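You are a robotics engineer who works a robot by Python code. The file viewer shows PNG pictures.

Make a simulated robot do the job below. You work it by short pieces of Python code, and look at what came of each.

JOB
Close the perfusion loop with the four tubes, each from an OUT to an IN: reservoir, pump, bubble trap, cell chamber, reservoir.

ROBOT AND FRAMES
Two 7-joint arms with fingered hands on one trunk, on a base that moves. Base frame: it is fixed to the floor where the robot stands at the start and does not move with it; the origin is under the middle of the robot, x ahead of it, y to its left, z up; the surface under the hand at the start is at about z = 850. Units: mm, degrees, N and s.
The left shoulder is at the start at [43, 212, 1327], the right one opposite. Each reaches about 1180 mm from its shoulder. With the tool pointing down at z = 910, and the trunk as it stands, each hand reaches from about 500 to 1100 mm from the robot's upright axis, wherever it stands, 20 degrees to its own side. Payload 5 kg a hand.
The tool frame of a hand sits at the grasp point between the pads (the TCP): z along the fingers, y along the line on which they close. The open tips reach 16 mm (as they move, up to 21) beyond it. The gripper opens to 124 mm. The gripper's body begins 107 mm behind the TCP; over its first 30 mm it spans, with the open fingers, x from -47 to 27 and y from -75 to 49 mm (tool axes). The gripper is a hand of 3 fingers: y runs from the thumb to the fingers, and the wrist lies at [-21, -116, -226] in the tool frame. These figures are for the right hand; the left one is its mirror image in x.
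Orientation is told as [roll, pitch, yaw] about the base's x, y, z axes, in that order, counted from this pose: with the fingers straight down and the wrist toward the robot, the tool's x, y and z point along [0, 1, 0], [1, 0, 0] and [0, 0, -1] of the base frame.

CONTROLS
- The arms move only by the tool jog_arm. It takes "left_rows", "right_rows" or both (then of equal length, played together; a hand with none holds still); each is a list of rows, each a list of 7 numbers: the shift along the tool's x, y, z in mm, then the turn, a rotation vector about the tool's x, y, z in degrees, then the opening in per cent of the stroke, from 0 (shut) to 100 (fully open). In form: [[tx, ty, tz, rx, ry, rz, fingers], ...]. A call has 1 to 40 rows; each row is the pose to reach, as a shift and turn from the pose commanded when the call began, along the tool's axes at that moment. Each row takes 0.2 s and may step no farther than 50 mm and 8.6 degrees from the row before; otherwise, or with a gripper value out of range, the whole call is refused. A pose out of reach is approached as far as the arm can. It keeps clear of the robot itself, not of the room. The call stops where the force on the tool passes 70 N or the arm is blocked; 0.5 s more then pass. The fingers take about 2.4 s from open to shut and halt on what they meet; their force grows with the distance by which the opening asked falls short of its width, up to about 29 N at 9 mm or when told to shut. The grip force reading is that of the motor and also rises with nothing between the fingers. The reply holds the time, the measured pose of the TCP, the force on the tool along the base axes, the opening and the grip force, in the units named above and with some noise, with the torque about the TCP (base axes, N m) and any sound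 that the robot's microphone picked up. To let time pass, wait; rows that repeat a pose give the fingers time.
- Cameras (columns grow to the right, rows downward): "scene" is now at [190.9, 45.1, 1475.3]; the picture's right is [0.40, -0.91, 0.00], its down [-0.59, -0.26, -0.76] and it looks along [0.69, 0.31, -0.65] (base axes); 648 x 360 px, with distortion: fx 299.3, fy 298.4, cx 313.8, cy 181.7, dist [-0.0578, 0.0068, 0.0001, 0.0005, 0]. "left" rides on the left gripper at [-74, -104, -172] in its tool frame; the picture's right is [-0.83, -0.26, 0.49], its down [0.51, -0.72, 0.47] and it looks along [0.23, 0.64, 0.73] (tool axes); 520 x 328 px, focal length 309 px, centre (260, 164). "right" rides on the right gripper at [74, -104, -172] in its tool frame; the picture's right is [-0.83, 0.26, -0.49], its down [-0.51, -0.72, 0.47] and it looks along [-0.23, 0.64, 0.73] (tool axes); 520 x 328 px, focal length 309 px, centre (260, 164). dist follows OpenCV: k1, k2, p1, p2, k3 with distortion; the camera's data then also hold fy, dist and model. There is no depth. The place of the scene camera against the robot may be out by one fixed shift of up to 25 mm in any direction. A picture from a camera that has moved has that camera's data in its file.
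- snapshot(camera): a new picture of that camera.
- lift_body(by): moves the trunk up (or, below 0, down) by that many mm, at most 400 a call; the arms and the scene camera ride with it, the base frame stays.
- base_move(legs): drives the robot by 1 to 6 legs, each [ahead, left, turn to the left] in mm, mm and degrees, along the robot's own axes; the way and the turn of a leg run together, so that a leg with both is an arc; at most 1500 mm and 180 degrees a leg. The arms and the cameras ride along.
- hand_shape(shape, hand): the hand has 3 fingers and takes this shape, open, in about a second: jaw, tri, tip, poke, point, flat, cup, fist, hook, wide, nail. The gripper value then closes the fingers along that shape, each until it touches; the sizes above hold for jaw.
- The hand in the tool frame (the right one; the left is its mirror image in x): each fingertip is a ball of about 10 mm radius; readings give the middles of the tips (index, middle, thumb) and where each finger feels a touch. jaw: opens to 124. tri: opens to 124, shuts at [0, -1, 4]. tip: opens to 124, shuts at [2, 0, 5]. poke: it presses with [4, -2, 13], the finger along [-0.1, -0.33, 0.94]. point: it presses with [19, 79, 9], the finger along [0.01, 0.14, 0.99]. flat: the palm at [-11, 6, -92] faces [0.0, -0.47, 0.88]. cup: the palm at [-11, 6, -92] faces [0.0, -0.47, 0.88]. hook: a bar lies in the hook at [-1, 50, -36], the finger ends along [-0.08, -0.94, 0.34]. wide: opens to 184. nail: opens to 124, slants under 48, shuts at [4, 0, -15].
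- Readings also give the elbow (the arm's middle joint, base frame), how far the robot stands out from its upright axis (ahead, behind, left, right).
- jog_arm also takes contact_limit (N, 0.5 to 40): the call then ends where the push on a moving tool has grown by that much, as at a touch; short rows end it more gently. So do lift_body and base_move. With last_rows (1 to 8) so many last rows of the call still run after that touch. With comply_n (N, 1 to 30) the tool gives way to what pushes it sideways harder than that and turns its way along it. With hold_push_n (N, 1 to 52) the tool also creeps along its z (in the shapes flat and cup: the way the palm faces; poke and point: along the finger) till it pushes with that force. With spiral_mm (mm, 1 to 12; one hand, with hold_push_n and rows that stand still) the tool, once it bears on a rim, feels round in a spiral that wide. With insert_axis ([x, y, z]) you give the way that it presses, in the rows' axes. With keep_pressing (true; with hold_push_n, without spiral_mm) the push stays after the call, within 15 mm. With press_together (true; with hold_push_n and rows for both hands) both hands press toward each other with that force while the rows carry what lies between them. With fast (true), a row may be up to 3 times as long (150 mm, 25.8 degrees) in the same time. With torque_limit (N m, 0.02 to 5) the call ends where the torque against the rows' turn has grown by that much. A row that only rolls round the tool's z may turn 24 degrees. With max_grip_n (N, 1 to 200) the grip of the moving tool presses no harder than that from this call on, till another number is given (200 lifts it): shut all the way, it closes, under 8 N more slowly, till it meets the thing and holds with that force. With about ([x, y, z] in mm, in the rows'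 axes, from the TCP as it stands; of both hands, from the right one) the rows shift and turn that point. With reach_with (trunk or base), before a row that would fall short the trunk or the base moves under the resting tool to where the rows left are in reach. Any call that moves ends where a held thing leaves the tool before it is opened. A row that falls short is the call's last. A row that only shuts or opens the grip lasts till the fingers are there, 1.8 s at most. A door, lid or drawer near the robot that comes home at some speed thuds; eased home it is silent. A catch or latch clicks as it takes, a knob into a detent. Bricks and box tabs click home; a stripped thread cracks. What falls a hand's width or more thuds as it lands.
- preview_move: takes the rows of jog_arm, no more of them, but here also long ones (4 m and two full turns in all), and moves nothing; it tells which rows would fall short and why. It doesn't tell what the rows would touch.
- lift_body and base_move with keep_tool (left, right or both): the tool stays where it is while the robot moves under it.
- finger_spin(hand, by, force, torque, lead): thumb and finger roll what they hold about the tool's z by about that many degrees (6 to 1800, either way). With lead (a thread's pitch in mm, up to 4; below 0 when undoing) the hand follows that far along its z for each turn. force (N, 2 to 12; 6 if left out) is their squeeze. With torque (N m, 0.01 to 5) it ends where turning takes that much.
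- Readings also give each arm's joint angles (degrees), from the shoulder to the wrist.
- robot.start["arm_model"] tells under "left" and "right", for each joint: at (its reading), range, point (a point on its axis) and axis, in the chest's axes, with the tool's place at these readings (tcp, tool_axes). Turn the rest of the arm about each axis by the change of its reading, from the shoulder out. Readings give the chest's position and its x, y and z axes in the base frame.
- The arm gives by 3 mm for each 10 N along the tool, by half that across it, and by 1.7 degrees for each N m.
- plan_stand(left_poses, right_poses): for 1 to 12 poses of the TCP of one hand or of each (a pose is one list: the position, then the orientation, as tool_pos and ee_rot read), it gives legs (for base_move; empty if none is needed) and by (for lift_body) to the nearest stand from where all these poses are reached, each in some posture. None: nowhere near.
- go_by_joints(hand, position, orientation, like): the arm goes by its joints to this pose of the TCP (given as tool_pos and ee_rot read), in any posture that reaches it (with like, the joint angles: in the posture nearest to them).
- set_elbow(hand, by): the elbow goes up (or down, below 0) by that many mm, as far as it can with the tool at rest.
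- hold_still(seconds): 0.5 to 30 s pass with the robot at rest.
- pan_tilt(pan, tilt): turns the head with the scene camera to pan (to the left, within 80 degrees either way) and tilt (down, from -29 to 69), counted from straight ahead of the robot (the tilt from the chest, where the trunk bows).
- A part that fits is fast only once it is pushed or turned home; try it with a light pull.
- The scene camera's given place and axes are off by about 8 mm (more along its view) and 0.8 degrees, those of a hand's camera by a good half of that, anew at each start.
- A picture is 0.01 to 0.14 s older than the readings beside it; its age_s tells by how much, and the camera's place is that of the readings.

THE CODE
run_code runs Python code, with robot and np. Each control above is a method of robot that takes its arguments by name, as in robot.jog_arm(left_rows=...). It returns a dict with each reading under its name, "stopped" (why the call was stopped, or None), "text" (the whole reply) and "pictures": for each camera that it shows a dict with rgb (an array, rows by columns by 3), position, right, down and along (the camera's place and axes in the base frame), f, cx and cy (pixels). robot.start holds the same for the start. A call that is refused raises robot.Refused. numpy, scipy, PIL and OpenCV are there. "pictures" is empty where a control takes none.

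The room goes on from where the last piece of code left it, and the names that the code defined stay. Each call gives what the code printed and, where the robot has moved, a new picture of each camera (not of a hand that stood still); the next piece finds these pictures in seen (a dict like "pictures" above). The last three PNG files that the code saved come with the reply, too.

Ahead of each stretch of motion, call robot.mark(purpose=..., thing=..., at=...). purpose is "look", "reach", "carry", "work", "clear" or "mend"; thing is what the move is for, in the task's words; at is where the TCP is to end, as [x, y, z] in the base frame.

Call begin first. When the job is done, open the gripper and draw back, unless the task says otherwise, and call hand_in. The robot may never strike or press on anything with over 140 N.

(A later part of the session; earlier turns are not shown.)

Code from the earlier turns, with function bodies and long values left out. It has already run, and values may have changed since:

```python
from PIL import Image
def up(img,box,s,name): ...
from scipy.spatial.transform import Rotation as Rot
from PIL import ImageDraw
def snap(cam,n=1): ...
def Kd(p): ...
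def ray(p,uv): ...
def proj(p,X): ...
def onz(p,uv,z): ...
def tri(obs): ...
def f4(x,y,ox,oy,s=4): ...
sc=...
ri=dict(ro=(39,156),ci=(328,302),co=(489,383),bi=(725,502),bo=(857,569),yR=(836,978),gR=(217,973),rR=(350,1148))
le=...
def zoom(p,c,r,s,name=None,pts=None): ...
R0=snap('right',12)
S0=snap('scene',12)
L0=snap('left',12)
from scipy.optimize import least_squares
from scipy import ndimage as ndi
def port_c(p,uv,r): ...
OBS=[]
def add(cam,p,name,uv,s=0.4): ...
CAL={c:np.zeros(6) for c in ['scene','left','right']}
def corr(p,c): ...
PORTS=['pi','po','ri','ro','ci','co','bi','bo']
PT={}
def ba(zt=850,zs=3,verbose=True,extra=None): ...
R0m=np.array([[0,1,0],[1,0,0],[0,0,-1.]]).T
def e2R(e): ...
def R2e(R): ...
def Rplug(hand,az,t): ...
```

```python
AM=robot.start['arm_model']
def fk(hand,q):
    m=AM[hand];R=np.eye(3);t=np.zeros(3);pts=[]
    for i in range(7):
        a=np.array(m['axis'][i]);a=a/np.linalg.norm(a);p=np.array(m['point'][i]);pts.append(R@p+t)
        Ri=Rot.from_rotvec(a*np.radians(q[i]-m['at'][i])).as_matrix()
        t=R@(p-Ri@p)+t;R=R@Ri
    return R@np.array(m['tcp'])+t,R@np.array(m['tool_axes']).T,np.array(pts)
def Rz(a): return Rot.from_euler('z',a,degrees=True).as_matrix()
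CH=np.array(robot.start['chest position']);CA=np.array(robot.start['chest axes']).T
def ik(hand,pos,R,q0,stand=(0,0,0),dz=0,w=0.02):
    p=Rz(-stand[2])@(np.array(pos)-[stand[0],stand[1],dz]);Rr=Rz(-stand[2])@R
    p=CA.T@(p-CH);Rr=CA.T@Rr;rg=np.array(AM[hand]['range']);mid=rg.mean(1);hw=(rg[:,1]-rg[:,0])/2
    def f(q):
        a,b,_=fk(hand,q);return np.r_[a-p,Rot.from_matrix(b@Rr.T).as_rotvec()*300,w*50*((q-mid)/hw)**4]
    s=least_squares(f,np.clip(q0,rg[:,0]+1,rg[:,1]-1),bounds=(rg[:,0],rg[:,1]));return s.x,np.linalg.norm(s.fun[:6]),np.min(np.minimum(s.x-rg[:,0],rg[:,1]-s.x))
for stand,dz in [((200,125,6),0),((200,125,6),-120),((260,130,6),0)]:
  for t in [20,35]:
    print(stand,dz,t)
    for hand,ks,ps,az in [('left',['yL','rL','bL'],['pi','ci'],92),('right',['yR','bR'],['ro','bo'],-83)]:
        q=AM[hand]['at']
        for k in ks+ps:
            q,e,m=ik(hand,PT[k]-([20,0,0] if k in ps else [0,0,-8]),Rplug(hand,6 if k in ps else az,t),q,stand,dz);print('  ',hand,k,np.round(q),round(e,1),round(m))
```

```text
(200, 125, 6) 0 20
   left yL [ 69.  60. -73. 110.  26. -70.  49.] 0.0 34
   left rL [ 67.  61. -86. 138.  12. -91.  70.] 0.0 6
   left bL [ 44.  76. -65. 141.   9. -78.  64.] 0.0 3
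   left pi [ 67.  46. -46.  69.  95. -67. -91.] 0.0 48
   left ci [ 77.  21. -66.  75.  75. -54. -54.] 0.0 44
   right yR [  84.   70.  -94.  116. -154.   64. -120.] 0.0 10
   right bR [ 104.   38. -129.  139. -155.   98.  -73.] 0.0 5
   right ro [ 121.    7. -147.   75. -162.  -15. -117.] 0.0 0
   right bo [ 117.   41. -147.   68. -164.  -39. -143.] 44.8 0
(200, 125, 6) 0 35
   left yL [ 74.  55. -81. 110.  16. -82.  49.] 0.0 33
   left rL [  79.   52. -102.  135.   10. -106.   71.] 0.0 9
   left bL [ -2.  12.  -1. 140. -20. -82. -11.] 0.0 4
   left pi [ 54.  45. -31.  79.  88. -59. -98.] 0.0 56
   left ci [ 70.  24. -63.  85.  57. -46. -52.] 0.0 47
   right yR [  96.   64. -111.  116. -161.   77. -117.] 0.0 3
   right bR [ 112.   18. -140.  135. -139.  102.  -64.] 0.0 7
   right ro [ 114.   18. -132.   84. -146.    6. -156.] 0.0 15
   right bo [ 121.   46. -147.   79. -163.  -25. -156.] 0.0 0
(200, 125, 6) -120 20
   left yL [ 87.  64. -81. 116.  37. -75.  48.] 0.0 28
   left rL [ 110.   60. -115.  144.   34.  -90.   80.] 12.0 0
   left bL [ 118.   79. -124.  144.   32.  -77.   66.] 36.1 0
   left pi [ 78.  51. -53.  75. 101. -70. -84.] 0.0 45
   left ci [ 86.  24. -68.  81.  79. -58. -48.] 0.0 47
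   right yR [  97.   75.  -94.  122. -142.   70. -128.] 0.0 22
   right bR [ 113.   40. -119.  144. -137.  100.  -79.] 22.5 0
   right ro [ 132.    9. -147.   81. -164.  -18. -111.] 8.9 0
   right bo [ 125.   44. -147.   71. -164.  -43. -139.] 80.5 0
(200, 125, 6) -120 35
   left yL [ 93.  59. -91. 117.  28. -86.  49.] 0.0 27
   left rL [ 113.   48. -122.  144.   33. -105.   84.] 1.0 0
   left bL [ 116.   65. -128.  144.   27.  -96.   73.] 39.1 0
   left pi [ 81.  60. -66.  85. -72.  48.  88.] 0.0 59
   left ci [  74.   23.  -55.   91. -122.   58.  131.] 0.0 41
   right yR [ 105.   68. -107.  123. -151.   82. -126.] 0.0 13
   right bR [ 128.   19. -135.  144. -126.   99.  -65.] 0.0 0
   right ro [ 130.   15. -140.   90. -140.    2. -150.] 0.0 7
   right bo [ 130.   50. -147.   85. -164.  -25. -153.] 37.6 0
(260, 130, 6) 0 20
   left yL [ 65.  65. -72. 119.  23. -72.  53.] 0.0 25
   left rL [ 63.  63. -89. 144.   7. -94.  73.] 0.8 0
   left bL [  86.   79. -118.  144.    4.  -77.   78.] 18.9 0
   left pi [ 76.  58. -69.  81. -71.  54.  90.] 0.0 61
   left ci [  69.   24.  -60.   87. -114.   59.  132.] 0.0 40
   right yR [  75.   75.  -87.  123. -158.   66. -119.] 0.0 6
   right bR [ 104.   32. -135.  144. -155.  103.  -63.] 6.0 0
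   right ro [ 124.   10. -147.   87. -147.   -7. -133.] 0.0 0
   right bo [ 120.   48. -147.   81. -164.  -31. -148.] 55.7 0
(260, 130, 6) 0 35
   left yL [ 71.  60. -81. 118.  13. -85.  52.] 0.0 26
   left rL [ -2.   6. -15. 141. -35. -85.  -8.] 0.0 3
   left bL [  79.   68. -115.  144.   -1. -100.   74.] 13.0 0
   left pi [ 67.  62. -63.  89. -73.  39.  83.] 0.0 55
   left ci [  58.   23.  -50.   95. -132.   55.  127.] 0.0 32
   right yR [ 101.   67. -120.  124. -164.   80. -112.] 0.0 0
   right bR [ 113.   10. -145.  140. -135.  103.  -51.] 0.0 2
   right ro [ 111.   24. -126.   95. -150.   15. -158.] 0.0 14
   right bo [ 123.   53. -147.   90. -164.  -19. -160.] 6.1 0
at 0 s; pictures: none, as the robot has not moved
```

```python
robot.mark(purpose="reach",thing="yellow tube",at=[871,-222,865])
r=robot.hand_shape(shape='tip',hand='right');print(r['text'])
r=robot.hand_shape(shape='tip',hand='left');print(r['left_fingertips'])
```

```text
clock: 0.9
left_tool_pos: [462.9, 384.3, 1328.0]
left_ee_rot: [-0.1, -0.1, 0.0]
left_wrist_force: [-1.1, 0.4, 0.4]
left_torque: [0.0, -0.01, -0.05]
left_finger_gap: 123.5
left_gripper_force: 0.0
left_shape: jaw
left_fingertips: [[-9.1, 70.9, 4.1], [15.9, 71.0, 4.6], [1.2, -71.9, 2.1]]
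left_joint angles: [61.2, 84.8, -4.0, 134.1, 88.0, -95.5, 44.5]
left_elbow: [101.0, 688.1, 1318.2]
right_tool_pos: [729.7, -157.6, 1247.6]
right_ee_rot: [0.0, 0.1, 0.0]
right_wrist_force: [-0.3, 0.8, -0.2]
right_torque: [-0.02, 0.04, -0.01]
right_finger_gap: 119.2
right_gripper_force: 0.0
right_shape: tip
right_fingertips: [[1.5, 67.7, 3.9], [-12.7, -3.9, -50.5], [0.1, -72.1, 1.9]]
right_joint angles: [96.0, 43.1, -56.0, 109.6, -122.7, 97.6, -126.3]
right_elbow: [408.7, -515.0, 1270.5]
trunk travel left (down, up): [-512.0, 52.0]
robot x, y, heading: [-2.3, 1.5, -0.0]
stands out: [809.0, 260.0, 774.0, 610.0]
chest position: [23.9, 0.0, 1332.6]
chest axes: [[0.9529, 0.0, -0.3032], [0.0, 1.0, 0.0], [0.3032, 0.0, 0.9529]]
head pan, tilt: [23.8, 40.6]
[[-1.1, 68.0, 4.5], [12.6, -3.6, -50.4], [1.2, -71.9, 2.1]]
at 2 s; pictures: scene, right, left
```

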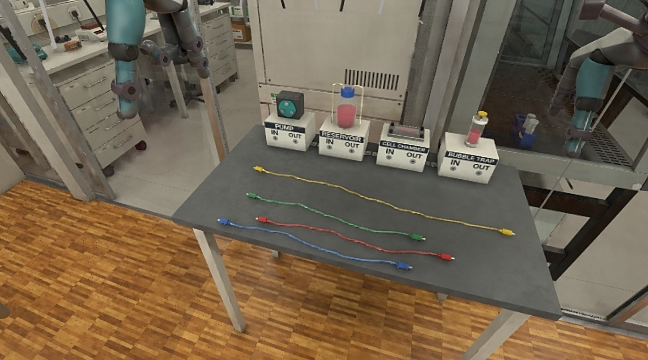

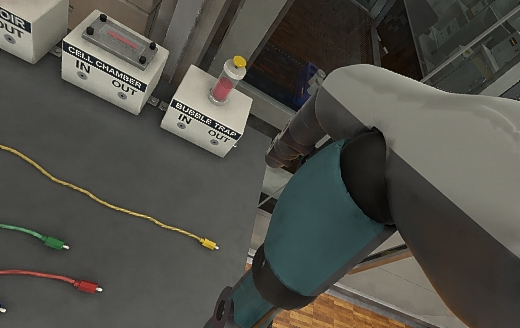

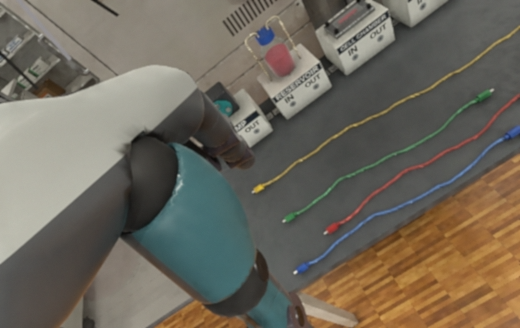

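```python
T=35
stand=(150,120,6)
for hand,ks,ps,az in [('left',['yL','gL','rL','bL'],['pi','po','ri','ci'],92),('right',['yR','gR','rR','bR'],['ro','co','bi','bo'],-83)]:
    q=[70,55,-75,110,20,-80,50]
    for k in ks+ps:
        if k in ps: q=[55,45,-35,75,85,-60,-90]
        q,e,m=ik(hand,PT[k]-([14,0,0] if k in ps else [0,0,-8]),Rplug(hand,6 if k in ps else az,T),q,stand);print('  ',hand,k,np.round(q),round(e,1),round(m))
Rt=Rplug('right',-83,T);pt=PT['yR']+[0,0,130]
qg,e,m=ik('right',pt,Rt,[70,55,-75,110,20,-80,50],stand);print(qg,e,m)
q0=np.array(AM['right']['at'])
for s_ in np.linspace(0,1,11):
    a,b,pts=fk('right',q0+(qg-q0)*s_);f=lambda a:Rz(6)@(CH+CA@a)+[150,120,0];print(round(s_,1),f(a),f(pts[3]),f(pts[5]))
```

```text
left yL [ 75.  52. -80. 103.  17. -79.  45.] 0.0 36
   left gL [ 75.  56. -87. 121.  13. -90.  56.] 0.0 23
   left rL [  83.   50. -103.  130.   14. -102.   69.] 0.0 13
   left bL [ 54.  65. -74. 135.   4. -94.  55.] 0.0 9
   left pi [  61.   40.  -33.   67.   88.  -61. -103.] 0.0 54
   left po [ 62.  38. -39.  72.  84. -57. -94.] 0.0 58
   left ri [ 66.  33. -50.  77.  77. -50. -80.] 0.0 56
   left ci [ 75.  20. -65.  73.  65. -43. -60.] 0.0 43
   right yR [ 70.  60. -77. 109.  16. -79.  47.] 0.0 35
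   right gR [  96.   38. -113.  120.   27. -100.   79.] 0.0 15
   right rR [  85.   51. -104.  127.   17. -101.   71.] 0.0 14
   right bR [ 105.   28. -128.  130.   34. -105.  100.] 0.0 10
   right ro [ 75.  20. -65.  73.  65. -43. -60.] 0.0 43
   right co [ 66.  33. -50.  77.  77. -50. -80.] 0.0 56
   right bi [ 62.  38. -39.  72.  84. -56. -94.] 0.0 59
   right bo [  61.   40.  -34.   67.   88.  -61. -103.] 0.0 54
[ 89.   64.9 -85.9 116.1  27.6 -83.4  45.6] 0.0010405725707291849 27.85863719013014
0.0 [ 891.7   38.7 1248.9] [ 610.9 -351.1 1271.7] [ 778.7    5.4 1474.3]
0.1 [ 860.   124.8 1239.3] [ 600.4 -365.4 1268. ] [ 782.5   -2.5 1445.4]
0.2 [ 825.7  189.5 1266.1] [ 589.3 -379.4 1264.7] [ 784.9  -11.8 1416.1]
0.3 [ 814.8  220.6 1317.5] [ 577.7 -393.2 1261.8] [ 785.9  -22.5 1386.5]
0.4 [ 841.1  213.5 1367.6] [ 565.4 -406.5 1259.3] [ 785.3  -34.4 1356.7]
0.5 [ 898.6  170.6 1388. ] [ 552.6 -419.6 1257.2] [ 782.9  -47.6 1327. ]
0.6 [ 964.3  100.4 1360.6] [ 539.3 -432.2 1255.5] [ 778.8  -61.8 1297.5]
0.7 [1009.5   14.4 1285.9] [ 525.5 -444.4 1254.3] [ 772.8  -77.1 1268.3]
0.8 [1011.7  -74.8 1181.4] [ 511.2 -456.2 1253.6] [ 764.8  -93.2 1239.6]
0.9 [ 963.3 -156.7 1073.4] [ 496.4 -467.5 1253.3] [ 754.8 -110.1 1211.5]
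1.0 [ 871.5 -224.5  987.4] [ 481.2 -478.3 1253.6] [ 742.8 -127.6 1184.3]
at 2 s; pictures: none, as the robot has not moved
```

```python
robot.mark(purpose="reach",thing="yellow tube",at=[871,-222,987])
r=robot.base_move(legs=[[152,118,6]]);print(r['stopped'])
r=robot.pan_tilt(pan=0,tilt=45);print(r['text'])
S1=snap('scene',8);R1=snap('right',8);L1=snap('left',8)
for cam,p,rr in [('scene',S1,3.5),('right',R1,6),('left',L1,4.5)]:
    pc=corr(p,CAL[cam]);uv=proj(pc,np.array([PT[k] for k in PT]))
    im=Image.fromarray(p['rgb']).resize((p['rgb'].shape[1]*2,p['rgb'].shape[0]*2),Image.BICUBIC);d=ImageDraw.Draw(im)
    for k,(u,v) in zip(PT,uv): d.ellipse([2*u-1,2*v-1,2*u+3,2*v+3],outline=(255,0,255));d.text((2*u+6,2*v+4),k,fill=(255,0,255))
    im.save(cam+'_o.png')
```

```text
stopped in leg 1: the robot was blocked (the scanner: something stands in an arm's way); the commanded pose is now the measured one
clock: 7.5
left_tool_pos: [495.3, 436.3, 1328.9]
left_ee_rot: [0.1, 0.0, 1.8]
left_wrist_force: [-0.6, -0.7, 0.5]
left_torque: [-0.01, 0.01, -0.02]
left_finger_gap: 119.2
left_gripper_force: 0.2
left_shape: tip
left_fingertips: [[-1.1, 68.0, 4.5], [12.9, -3.8, -56.7], [1.2, -71.9, 2.1]]
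left_joint angles: [61.2, 84.8, -4.0, 134.1, 88.0, -95.5, 44.5]
left_elbow: [124.9, 727.9, 1319.3]
right_tool_pos: [779.9, -98.5, 1248.8]
right_ee_rot: [0.1, -0.1, 1.8]
right_wrist_force: [0.0, -1.0, -0.1]
right_torque: [-0.01, -0.01, -0.01]
right_finger_gap: 119.2
right_gripper_force: 0.1
right_shape: tip
right_fingertips: [[1.5, 67.7, 3.9], [-12.3, -4.5, -55.4], [0.1, -72.1, 1.9]]
right_joint angles: [96.0, 43.1, -55.9, 109.6, -122.7, 97.6, -126.3]
right_elbow: [470.3, -468.3, 1272.1]
trunk travel left (down, up): [-512.0, 52.0]
robot x, y, heading: [43.6, 34.6, 1.8]
stands out: [809.0, 260.0, 774.0, 610.0]
chest position: [69.6, 37.8, 1332.2]
chest axes: [[0.9524, 0.0312, -0.3032], [-0.0327, 0.9995, 0.0], [0.3031, 0.0099, 0.9529]]
head pan, tilt: [-0.1, 45.0]
stops so far: 1
at 7 s; pictures: scene, right, left, scene_o.png, right_o.png, left_o.png
```

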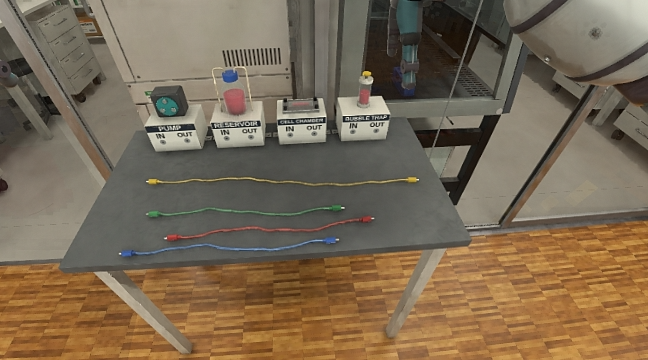

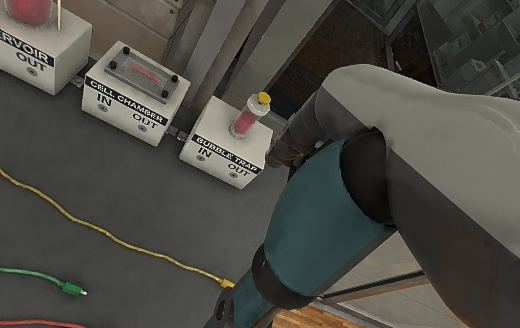

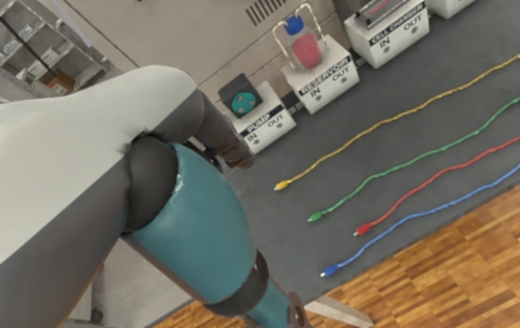

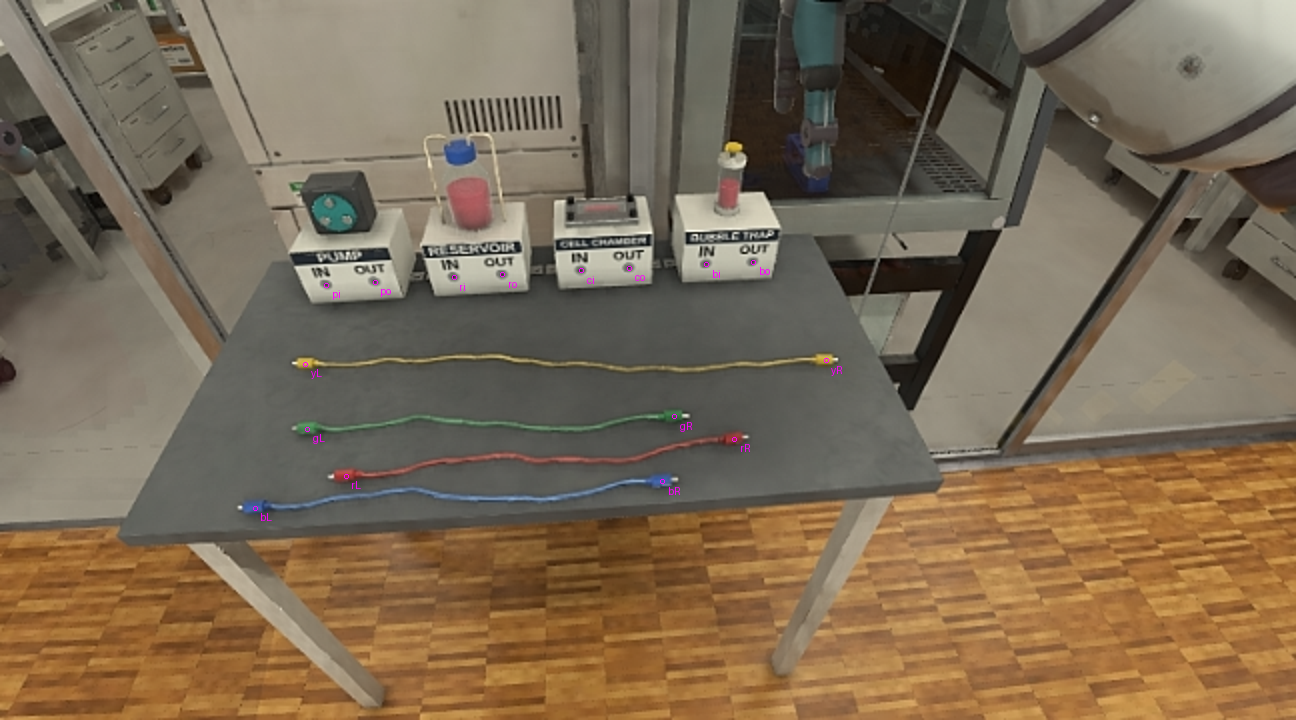

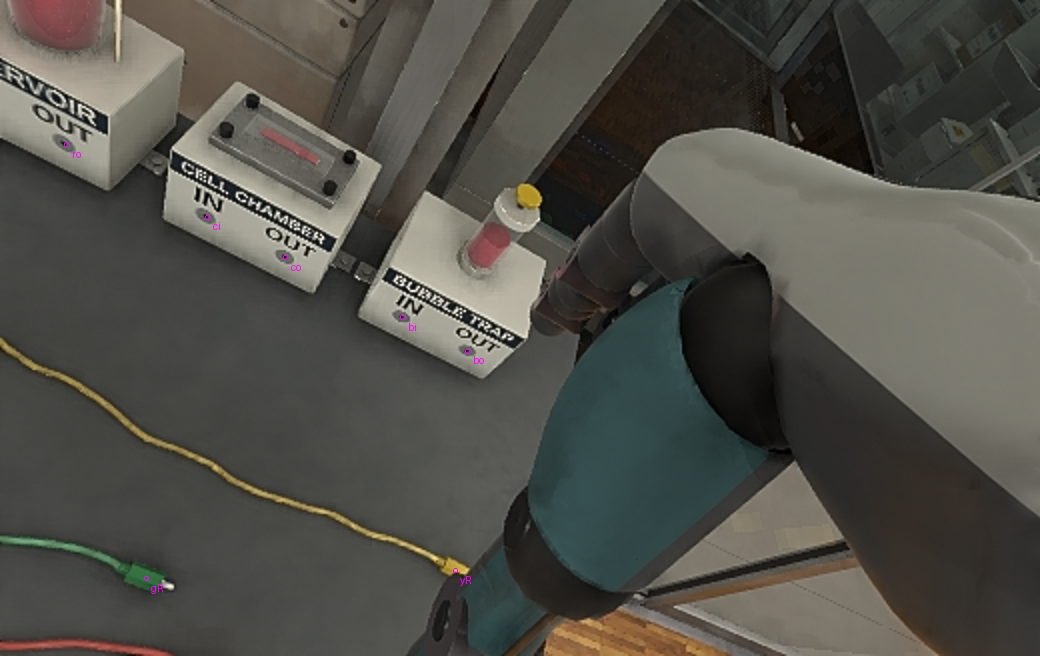

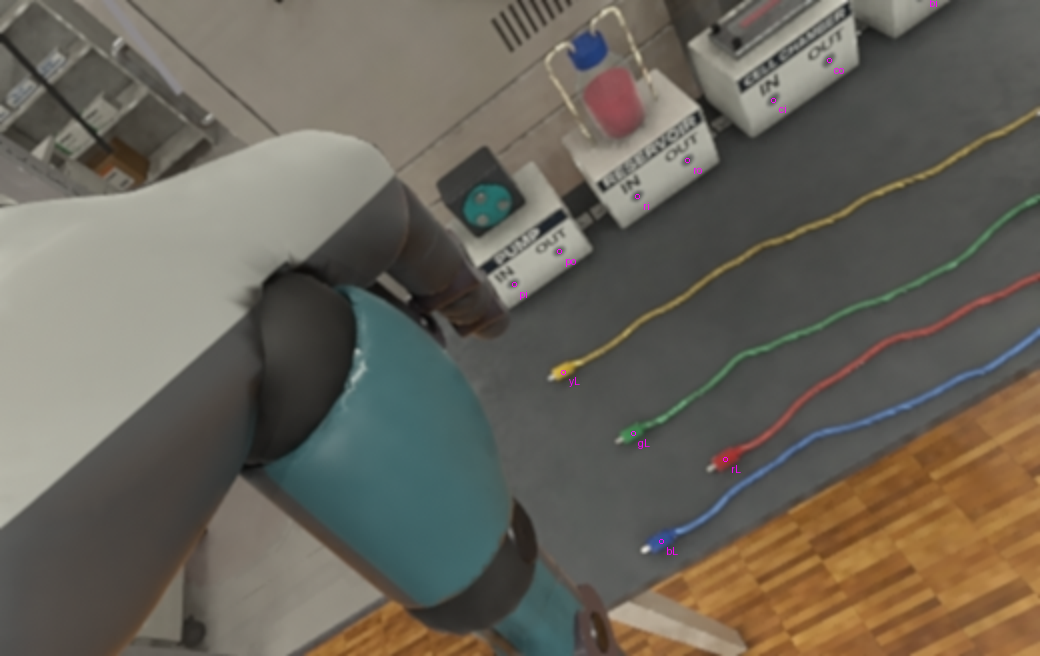

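```python
robot.mark(purpose="look",thing="room beside the left arm",at=[495,436,1329])
r=robot.pan_tilt(pan=75,tilt=30)
S2=snap('scene',4);Image.fromarray(S2['rgb']).resize((1296,720),Image.BICUBIC).save('a.png');print({k:S2[k] for k in ['position','along']})
```

```text
{'position': array([ 162. ,  157.5, 1497. ]), 'along': array([ 0.2,  0.8, -0.5])}
at 9 s; pictures: scene, a.png
```

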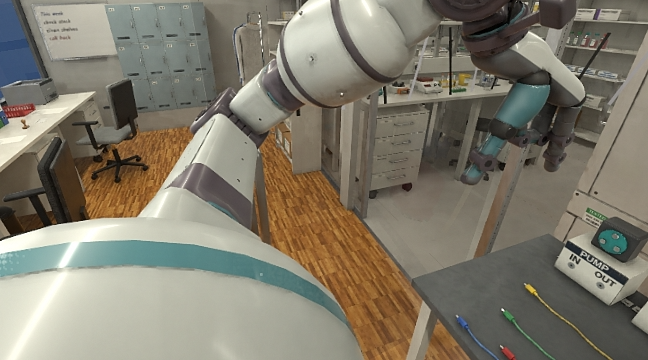

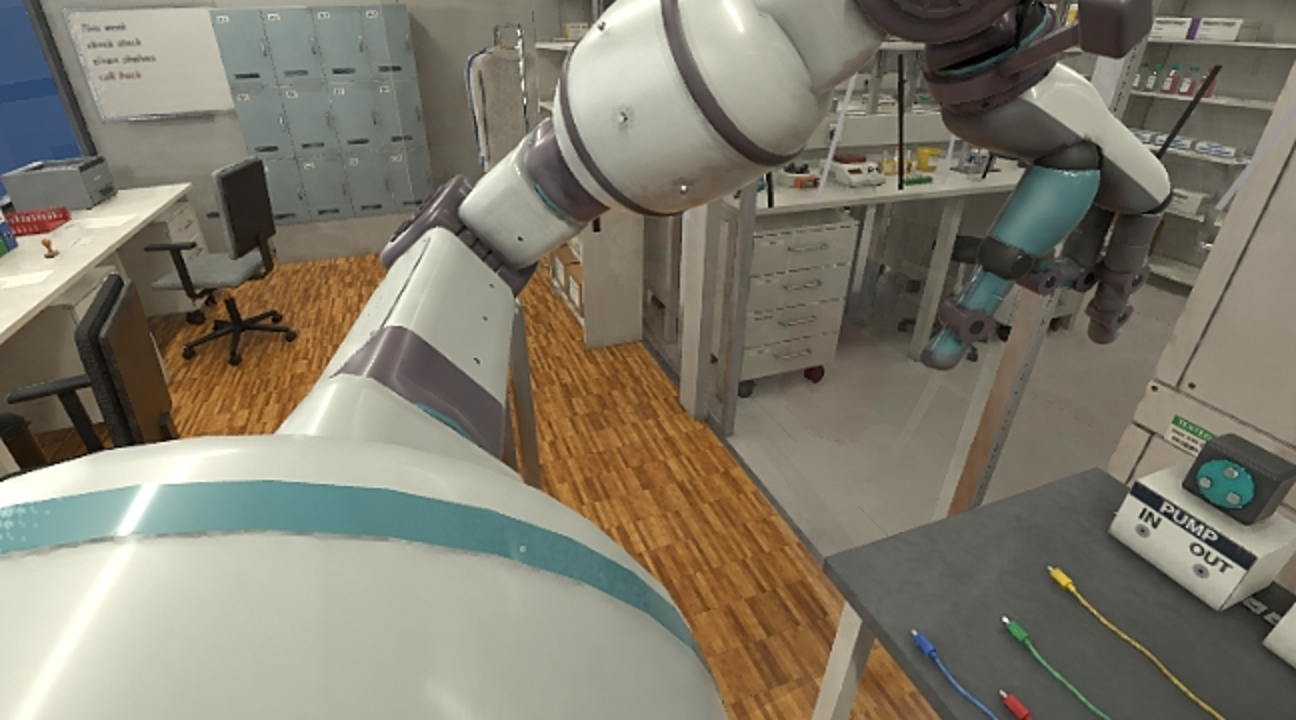

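```python
S2=snap('scene',10);zoom(S2,(240,160),(80,100),6,'a.png')
p=corr(S2,CAL['scene'])
for uv in [(266,243),(258,150),(255,230)]:
    print(uv,[onz(p,uv,z) for z in (0,400,750,1000,1200)])
```

```text
a.png origin 160 60 scale 6
(266, 243) [array([ 197.4, 1900.9,    0. ]), array([ 186.3, 1436.3,  400. ]), array([ 176.6, 1029.7,  750. ]), array([ 169.7,  739.3, 1000. ]), array([ 164.1,  506.9, 1200. ])]
(258, 150) [array([ 268.7, 3664.5,   -0. ]), array([ 238.6, 2730.3,  400. ]), array([ 212.3, 1912.8,  750. ]), array([ 193.5, 1328.9, 1000. ]), array([ 178.5,  861.8, 1200. ])]
(255, 230) [array([ 127.5, 2075.7,    0. ]), array([ 135. , 1564.5,  400. ]), array([ 141.6, 1117.2,  750. ]), array([ 146.3,  797.7, 1000. ]), array([ 150.1,  542.1, 1200. ])]
at 9 s; pictures: a.png
```

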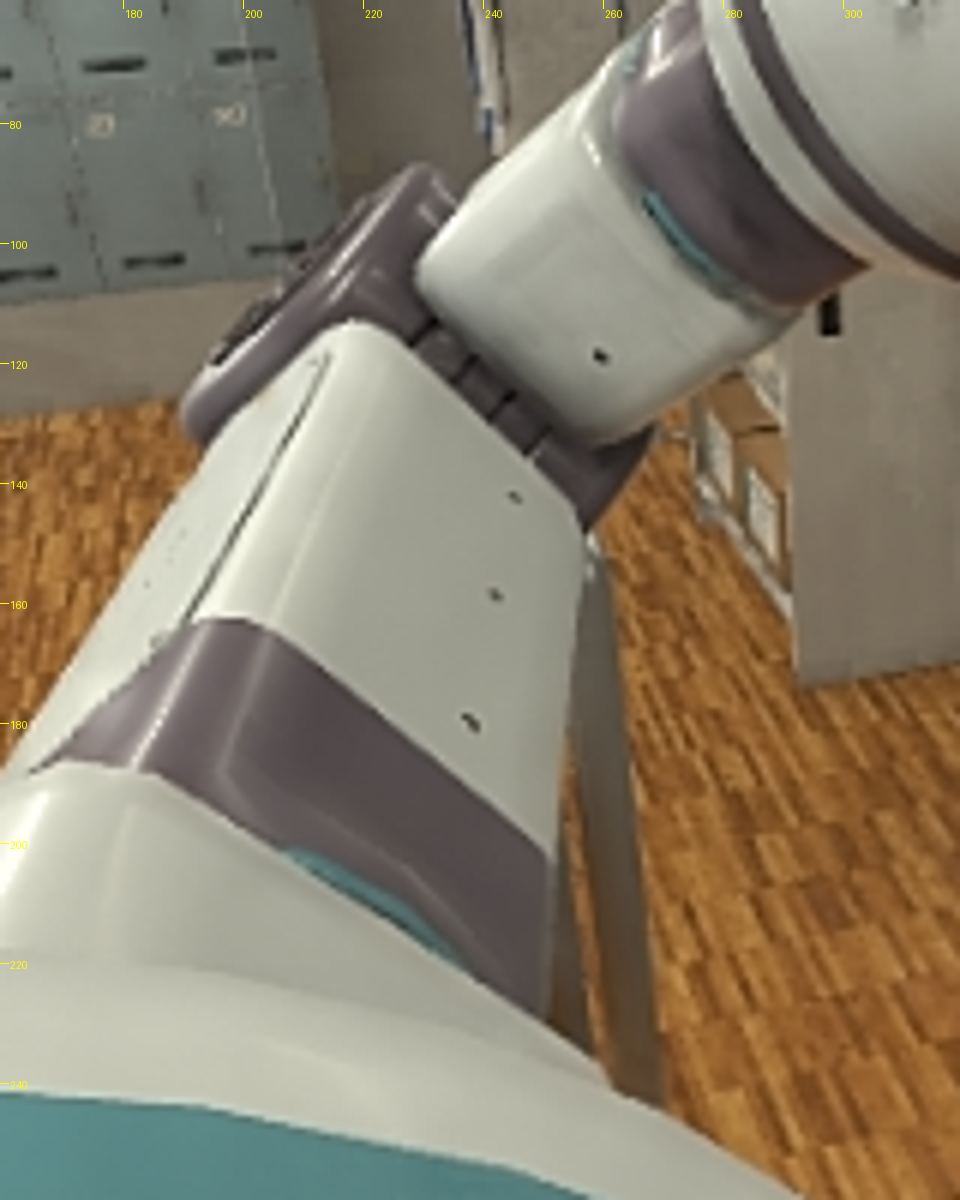

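```python
for stand in [(46,33,1.8),(120,35,1.8)]:
  print(stand)
  for hand,ks,ps,az in [('left',['yL','gL','rL','bL'],['pi','po','ri','ci'],92),('right',['yR','gR','rR','bR'],['ro','co','bi','bo'],-83)]:
    q=[70,55,-75,110,20,-80,50]
    for k in ks+ps:
        if k in ps: q=[55,45,-35,75,85,-60,-90]
        q,e,m=ik(hand,PT[k]-([14,0,0] if k in ps else [0,0,-8]),Rplug(hand,6 if k in ps else az,T),q,stand)
        pts=fk(hand,q)[2];print('  ',hand,k,np.round(q),round(e,1),round(m),Rz(stand[2])@(CH+CA@pts[3])+[stand[0],stand[1],0])
def rd():
    r=robot.snapshot(camera='scene');return r
def pose(hand,n=1):
    rs=[rd() for i in range(n)]
    return np.mean([r[hand+'_tool_pos'] for r in rs],0),Rot.from_matrix([e2R(r[hand+'_ee_rot']) for r in rs]).mean().as_matrix()
def rel(p0,Ra,p,R,g): return [float(a) for a in np.r_[Ra.T@(np.array(p)-p0),np.degrees(Rot.from_matrix(Ra.T@R).as_rotvec()),g]]
for hand,k,az,pk in [('left','yL',92,'pi'),('left','bL',92,'ci'),('right','yR',-83,'ro')]:
    p0,Ra=pose(hand)
    rows=[rel(p0,Ra,PT[k]+[0,0,130],Rplug(hand,az,T),30),rel(p0,Ra,PT[k]+[0,0,8],Rplug(hand,az,T),30),rel(p0,Ra,PT[pk]-[14,0,0],Rplug(hand,6,T),30)]
    print(hand,k,robot.preview_move(**{hand+'_rows':rows})['text'])
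print(rd().keys())
```

```text
(46, 33, 1.8)
   left yL [ 71.  52. -68.  85.  20. -67.  33.] 0.0 48 [ 339.   609.2 1146.7]
   left gL [ 70.  61. -75. 107.  17. -77.  46.] 0.0 37 [ 284.1  652.9 1172.1]
   left rL [ 74.  60. -85. 119.  15. -88.  56.] 0.0 25 [ 296.5  648.7 1177.8]
   left bL [ 58.  72. -71. 122.  12. -79.  52.] 0.0 22 [ 194.3  694.1 1196.8]
   left pi [  83.   29.  -24.   15.   83.  -70. -133.] 0.0 13 [ 477.7  475.3 1180.9]
   left po [  75.   31.  -30.   37.   86.  -65. -118.] 0.0 35 [ 444.3  486.  1122.7]
   left ri [  72.   28.  -37.   49.   83.  -58. -103.] 0.0 47 [ 444.1  462.9 1097.9]
   left ci [ 77.  19. -54.  51.  79. -46. -86.] 0.0 42 [ 487.3  385.5 1110.5]
   right yR [ 79.  40. -81.  90.  18. -78.  43.] 0.0 37 [ 448.2 -447.8 1146. ]
   right gR [  96.   21. -109.   98.   31.  -93.   71.] 0.0 22 [ 546.8 -304.7 1224.9]
   right rR [  94.   32. -107.  108.   26.  -94.   70.] 0.0 21 [ 513.  -385.9 1215.4]
   right bR [ 104.   17. -120.  110.   39.  -98.   88.] 0.0 17 [ 563.7 -269.6 1276.6]
   right ro [ 88. -11. -71.  19.  97. -39. -97.] 0.0 12 [ 533.1  -41.6 1183.9]
   right co [ 81.  10. -57.  41.  87. -48. -97.] 0.0 33 [ 532.  -220.2 1132. ]
   right bi [  79.   16.  -45.   38.   86.  -56. -107.] 0.0 36 [ 521.5 -268.2 1125.4]
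   right bo [  80.   17.  -39.   31.   86.  -61. -116.] 0.0 29 [ 523.8 -282.7 1137.8]
(120, 35, 1.8)
   left yL [ 69.  59. -70.  97.  19. -70.  39.] 0.0 45 [ 363.5  648.9 1163.8]
   left gL [ 65.  67. -75. 117.  14. -80.  50.] 0.0 27 [ 312.1  678.7 1183.9]
   left rL [ 68.  64. -84. 128.  10. -92.  59.] 0.0 16 [ 329.   669.6 1176.3]
   left bL [ 47.  77. -65. 131.   7. -81.  56.] 0.0 13 [ 221.1  710.1 1215. ]
   left pi [  64.   42.  -26.   52.   91.  -67. -115.] 0.0 48 [ 434.3  563.1 1095.1]
   left po [  62.   40.  -30.   61.   88.  -62. -106.] 0.0 53 [ 431.7  553.7 1079.9]
   left ri [ 63.  37. -38.  69.  82. -55. -92.] 0.0 60 [ 449.4  529.1 1071.1]
   left ci [ 71.  27. -55.  71.  71. -46. -72.] 0.0 50 [ 514.2  453.4 1081.9]
   right yR [ 79.  46. -85. 102.  18. -83.  49.] 0.0 32 [ 497.  -483.3 1159.1]
   right gR [ 101.   21. -117.  108.   35.  -97.   82.] 0.0 18 [ 628.  -298.8 1257.5]
   right rR [  98.   32. -115.  118.   28.  -99.   80.] 0.0 16 [ 592.4 -384.4 1239. ]
   right bR [ 108.   12. -127.  119.   44. -100.  101.] 0.0 15 [ 645.5 -232.6 1307.7]
   right ro [ 84.   4. -76.  54.  75. -37. -65.] 0.0 27 [ 610.8 -162.4 1138.6]
   right co [ 75.  20. -59.  64.  77. -47. -80.] 0.0 43 [ 570.  -299.1 1093.1]
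   right bi [ 71.  26. -48.  63.  82. -54. -92.] 0.0 49 [ 543.1 -349.5 1081. ]
   right bo [  70.   29.  -42.   59.   85.  -58. -100.] 0.0 52 [ 533.  -371.3 1082.3]
Traceback (most recent call last):
  File "code12", line 17, in <module>
    p0,Ra=pose(hand)
          ~~~~^^^^^^
  File "code12", line 14, in pose
    return np.mean([r[hand+'_tool_pos'] for r in rs],0),Rot.from_matrix([e2R(r[hand+'_ee_rot']) for r in rs]).mean().as_matrix()
                    ~^^^^^^^^^^^^^^^^^^
KeyError: 'left_tool_pos'
at 9 s; pictures: none, as the robot has not moved
```

```python
from scipy.spatial.transform import Slerp
from scipy.interpolate import BSpline
LAST=r; LOG=[]
GR={'left':100.,'right':100.}
def upd(r):
    global LAST; LAST=r; LOG.append({k:v for k,v in r.items() if k!='pictures'}); return r
def pose(hand): return np.array(LAST[hand+'_tool_pos'],float),e2R(LAST[hand+'_ee_rot'])
def show(r,hands=('left','right')):
    print('t',r['clock'],'stopped',r['stopped'])
    for h in hands: print(' ',h,r[h+'_tool_pos'],r[h+'_ee_rot'],'F',r[h+'_wrist_force'],'gap',r[h+'_finger_gap'],'gf',r[h+'_gripper_force'],'\n     q',r[h+'_joint angles'],'elb',r[h+'_elbow'],'tips',r[h+'_fingertips'])
    for l in r['text'].split('\n'):
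        if not any(l.startswith(a) for a in ['clock','left_tool','right_tool','left_ee','right_ee','left_wrist_force:','right_wrist_force:','left_torque','right_torque','left_finger_gap','right_finger_gap','left_gripper_f','right_gripper_f','left_shape','right_shape','left_fingertips','right_fingertips','left_joint','right_joint','left_elbow','right_elbow','trunk','stands','chest','head','stops so']): print('   |',l)
def curve(hand,keys,start=None):
    # keys: [(pos,R,grip)...]; inner keys are control points of a quadratic B-spline (rounded corners)
    p0,Ra=start if start else pose(hand)
    C=np.array([[0,0,0,0,0,0,GR[hand]]]+[rel(p0,Ra,*k) for k in keys]);n=len(C);k=min(2,n-1)
    kn=np.r_[[0]*k,np.linspace(0,1,n-k+1),[1]*k];return BSpline(kn,C,k)
def mkrows(curves,vmax=42,wmax=7.5,nmin=3,ramp=3):
    u=np.linspace(0,1,401);D=np.zeros(400)
    for c in curves.values():
        X=c(u);d=np.diff(X,axis=0)
        D=np.maximum(D,np.maximum(np.maximum(np.linalg.norm(d[:,:3],axis=1)/vmax,np.linalg.norm(d[:,3:6],axis=1)/wmax),np.abs(d[:,6])/9))
    S=np.r_[0,np.cumsum(D+1e-9)];N=nmin
    while True:
        i=np.arange(N)+.5;v=np.minimum(1,np.minimum(i,N-i)/ramp)
        if v.sum()>=S[-1]: break
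        N+=1
    uu=np.interp(np.cumsum(v)/v.sum()*S[-1],S,u)
    return {h+'_rows':[[float(a) for a in np.r_[x[:6],np.clip(x[6],0,100)]] for x in c(uu)] for h,c in curves.items()}
def move(left=None,right=None,dry=False,vmax=42,wmax=7.5,ramp=3,**kw):
    cs={h:curve(h,k) for h,k in (('left',left),('right',right)) if k}
    rows=mkrows(cs,vmax,wmax,ramp=ramp)
    if dry:
        print(len(list(rows.values())[0]),'rows',robot.preview_move(**rows)['text']);return rows
    r=upd(robot.jog_arm(**rows,**kw))
    for h in cs: GR[h]=rows[h+'_rows'][-1][6]
    show(r,list(cs));return r
DR=np.array([85,2.7,0])
kl=[(PT['yL']+[0,0,120]-DR,Rplug('left',92,T),30)]
move(left=kl,dry=True)
robot.mark(purpose="reach",thing="yellow tube, left plug",at=[float(a) for a in kl[0][0]])
r=move(left=kl)
S3=snap('scene',4);Image.fromarray(S3['rgb']).resize((1296,720),Image.BICUBIC).save('a.png')
```

```text
14 rows every row is in reach
left fingertips at the last pose, as now bent (base frame): [[830.0, 547.0, 973.0], [759.0, 522.0, 1030.0], [691.0, 542.0, 975.0]]
t 11.4 stopped stopped in row 4 (left hand): the arm was blocked (forearm on something outside); the commanded pose is now the measured one
  left [521.0, 451.0, 1296.1] [3.7, 0.0, 2.1] F [0.4, -0.7, -0.8] gap 99.7 gf 15.8 
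     q [60.3, 85.1, -10.0, 133.7, 81.4, -92.6, 42.2] elb [122.2, 728.2, 1319.6] tips [[-0.9, 40.3, 7.0], [13.3, -4.7, -64.5], [-0.2, -43.6, 5.5]]
   | left joints allow a turn about the tool's z of: [130.0, -30.0]
   | the left forearm leant on something, up to 65 N
   | robot x, y, heading: [43.7, 34.7, 1.7]
   | hardest press of base, trunk or arm so far: 53 N
   | stopped in row 4 (left hand): the arm was blocked (forearm on something outside); the commanded pose is now the measured one
at 11 s; hardest press of base, trunk or arm so far: 53 N; pictures: scene, left, a.png
```

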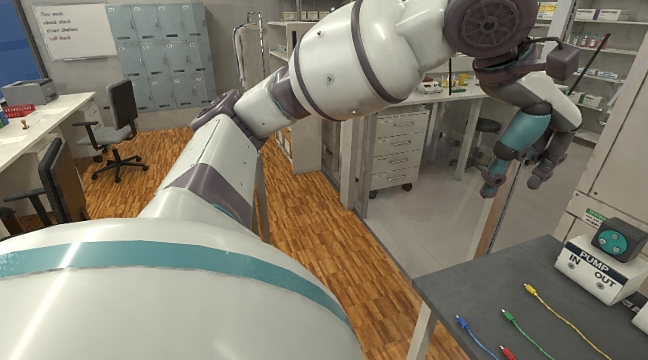

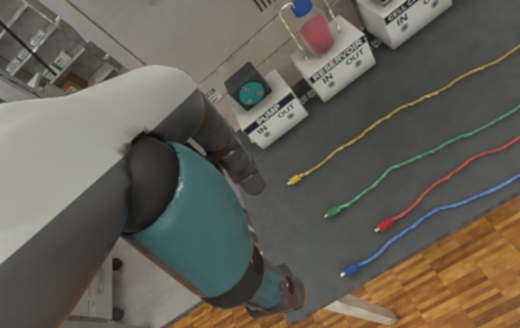

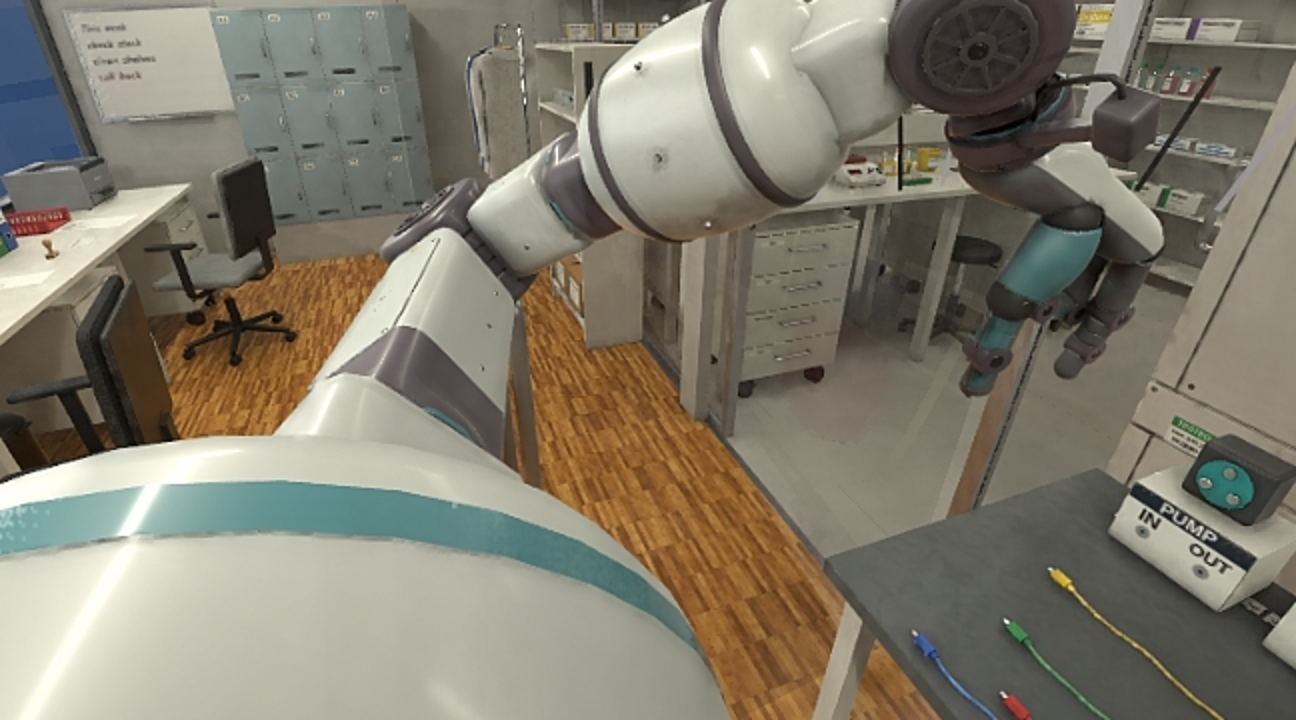

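```python
GR['left']=66.
robot.mark(purpose="mend",thing="left elbow clear of the ladder",at=[524,356,1296])
r=upd(robot.base_move(legs=[[0,-95,0]]));show(r)
S3=snap('scene',6);Image.fromarray(S3['rgb']).resize((1296,720),Image.BICUBIC).save('a.png');zoom(S3,(240,160),(80,100),6,'b.png')
```

```text
t 13.5 stopped None
  left [524.3, 356.8, 1295.3] [3.7, 0.0, 2.1] F [-0.9, -0.1, -0.3] gap 107.3 gf 0.1 
     q [60.2, 85.1, -10.0, 133.7, 81.4, -92.6, 42.2] elb [128.3, 633.4, 1318.1] tips [[-0.5, 61.9, 5.0], [13.1, -3.6, -56.6], [0.4, -62.5, 4.2]]
  right [782.6, -192.8, 1249.7] [0.1, -0.1, 1.8] F [0.1, 0.4, -0.4] gap 119.2 gf 0.0 
     q [95.6, 43.1, -56.1, 109.5, -122.8, 97.3, -126.3] elb [476.2, -564.3, 1274.1] tips [[1.5, 67.7, 3.9], [-12.3, -4.5, -55.4], [0.1, -72.1, 1.9]]
   | robot x, y, heading: [48.6, -56.1, 2.1]
   | hardest press of base, trunk or arm so far: 53 N
b.png origin 160 60 scale 6
at 14 s; hardest press of base, trunk or arm so far: 53 N; pictures: scene, right, left, a.png, b.png
```

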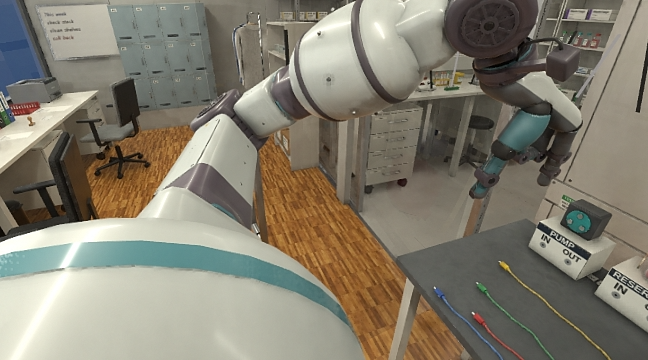

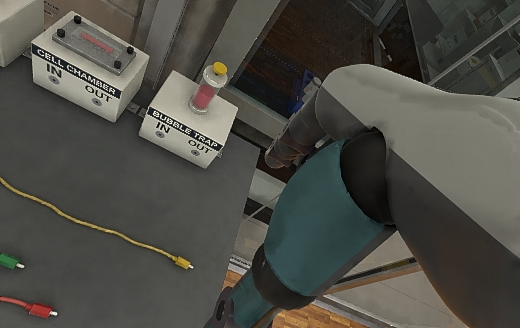

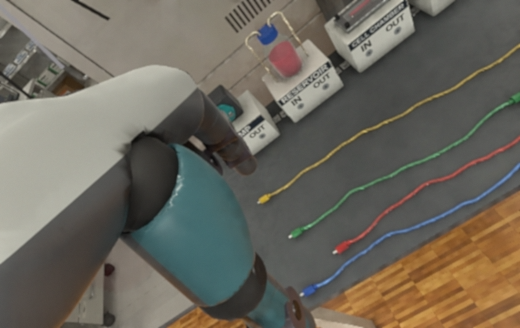

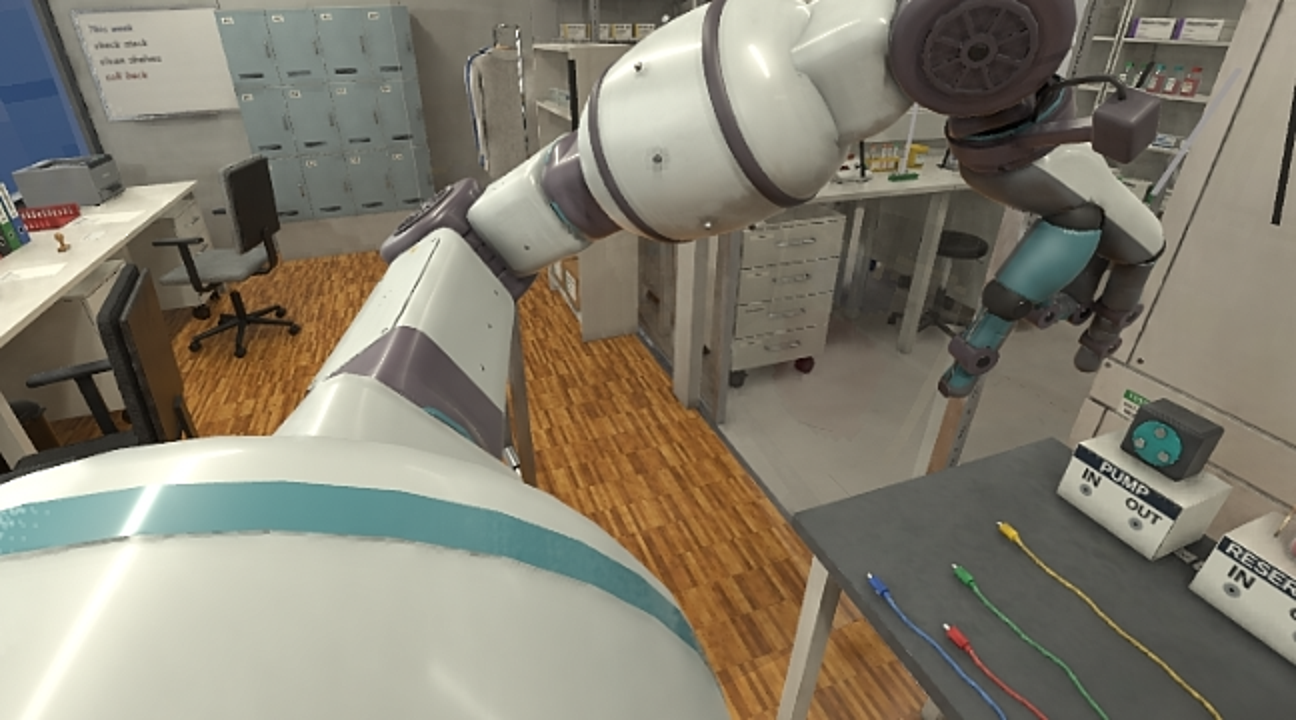

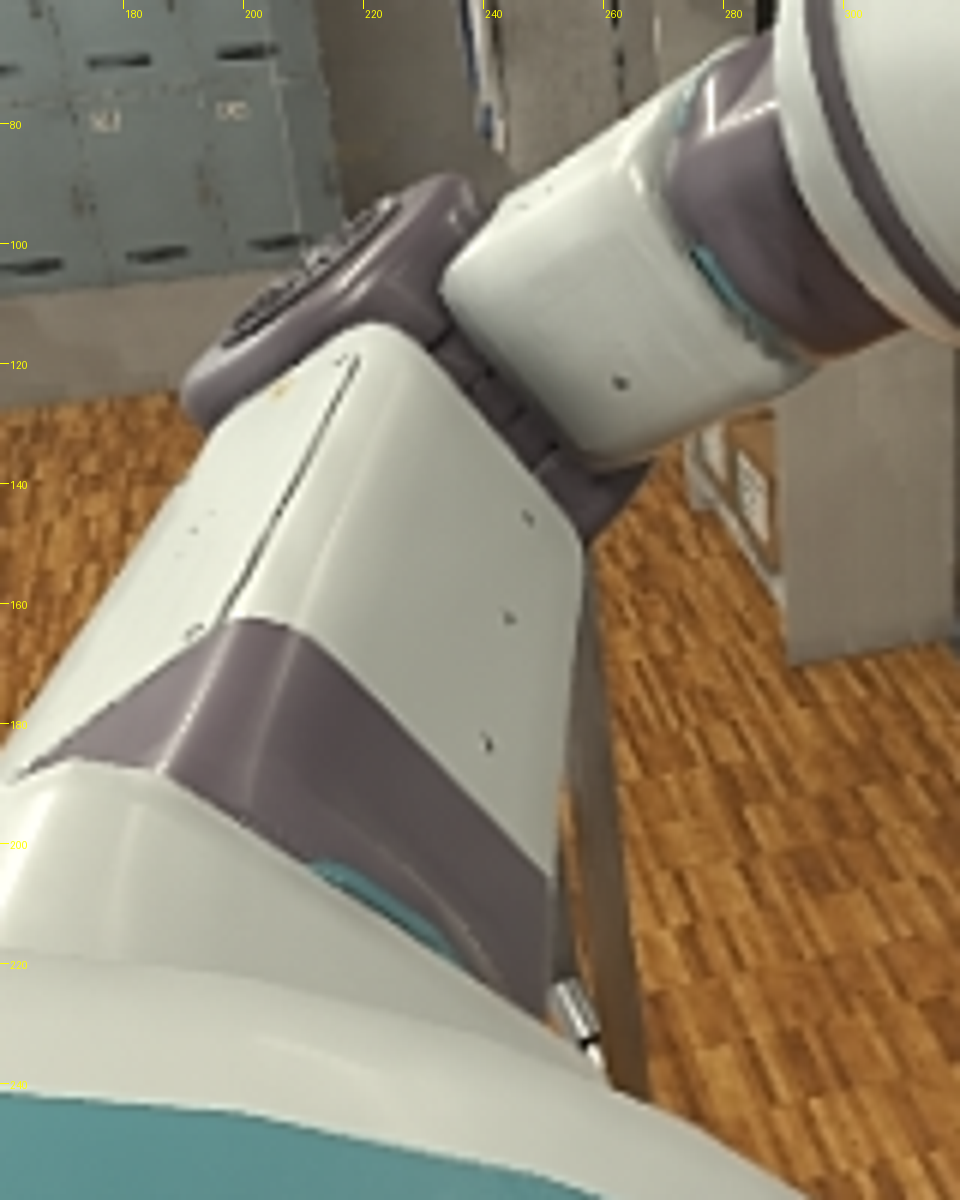

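```python
GR['left']=88.
robot.mark(purpose="reach",thing="yellow tube",at=[634,361,1296])
r=upd(robot.base_move(legs=[[115,0,0]]));show(r)
S4=snap('scene',6);Image.fromarray(S4['rgb']).resize((1296,720),Image.BICUBIC).save('a.png');zoom(S4,(210,160),(100,100),5,'b.png')
```

```text
t 15.4 stopped None
  left [638.2, 360.9, 1296.9] [3.7, 0.0, 2.1] F [-0.6, -0.4, 0.1] gap 107.3 gf 0.0 
     q [60.2, 85.1, -10.0, 133.7, 81.4, -92.6, 42.2] elb [238.9, 636.7, 1316.4] tips [[-0.5, 61.9, 5.0], [13.1, -3.6, -56.6], [0.4, -62.5, 4.2]]
  right [896.4, -188.7, 1249.8] [0.1, -0.1, 1.7] F [0.4, -0.6, 0.4] gap 119.1 gf 0.1 
     q [95.6, 43.1, -56.1, 109.5, -122.8, 97.3, -126.3] elb [585.4, -558.6, 1272.5] tips [[1.5, 67.7, 3.9], [-12.3, -4.5, -55.4], [0.1, -72.1, 1.9]]
   | robot x, y, heading: [165.1, -58.6, 1.8]
   | hardest press of base, trunk or arm so far: 53 N
b.png origin 110 60 scale 5
at 15 s; hardest press of base, trunk or arm so far: 53 N; pictures: scene, right, left, a.png, b.png
```

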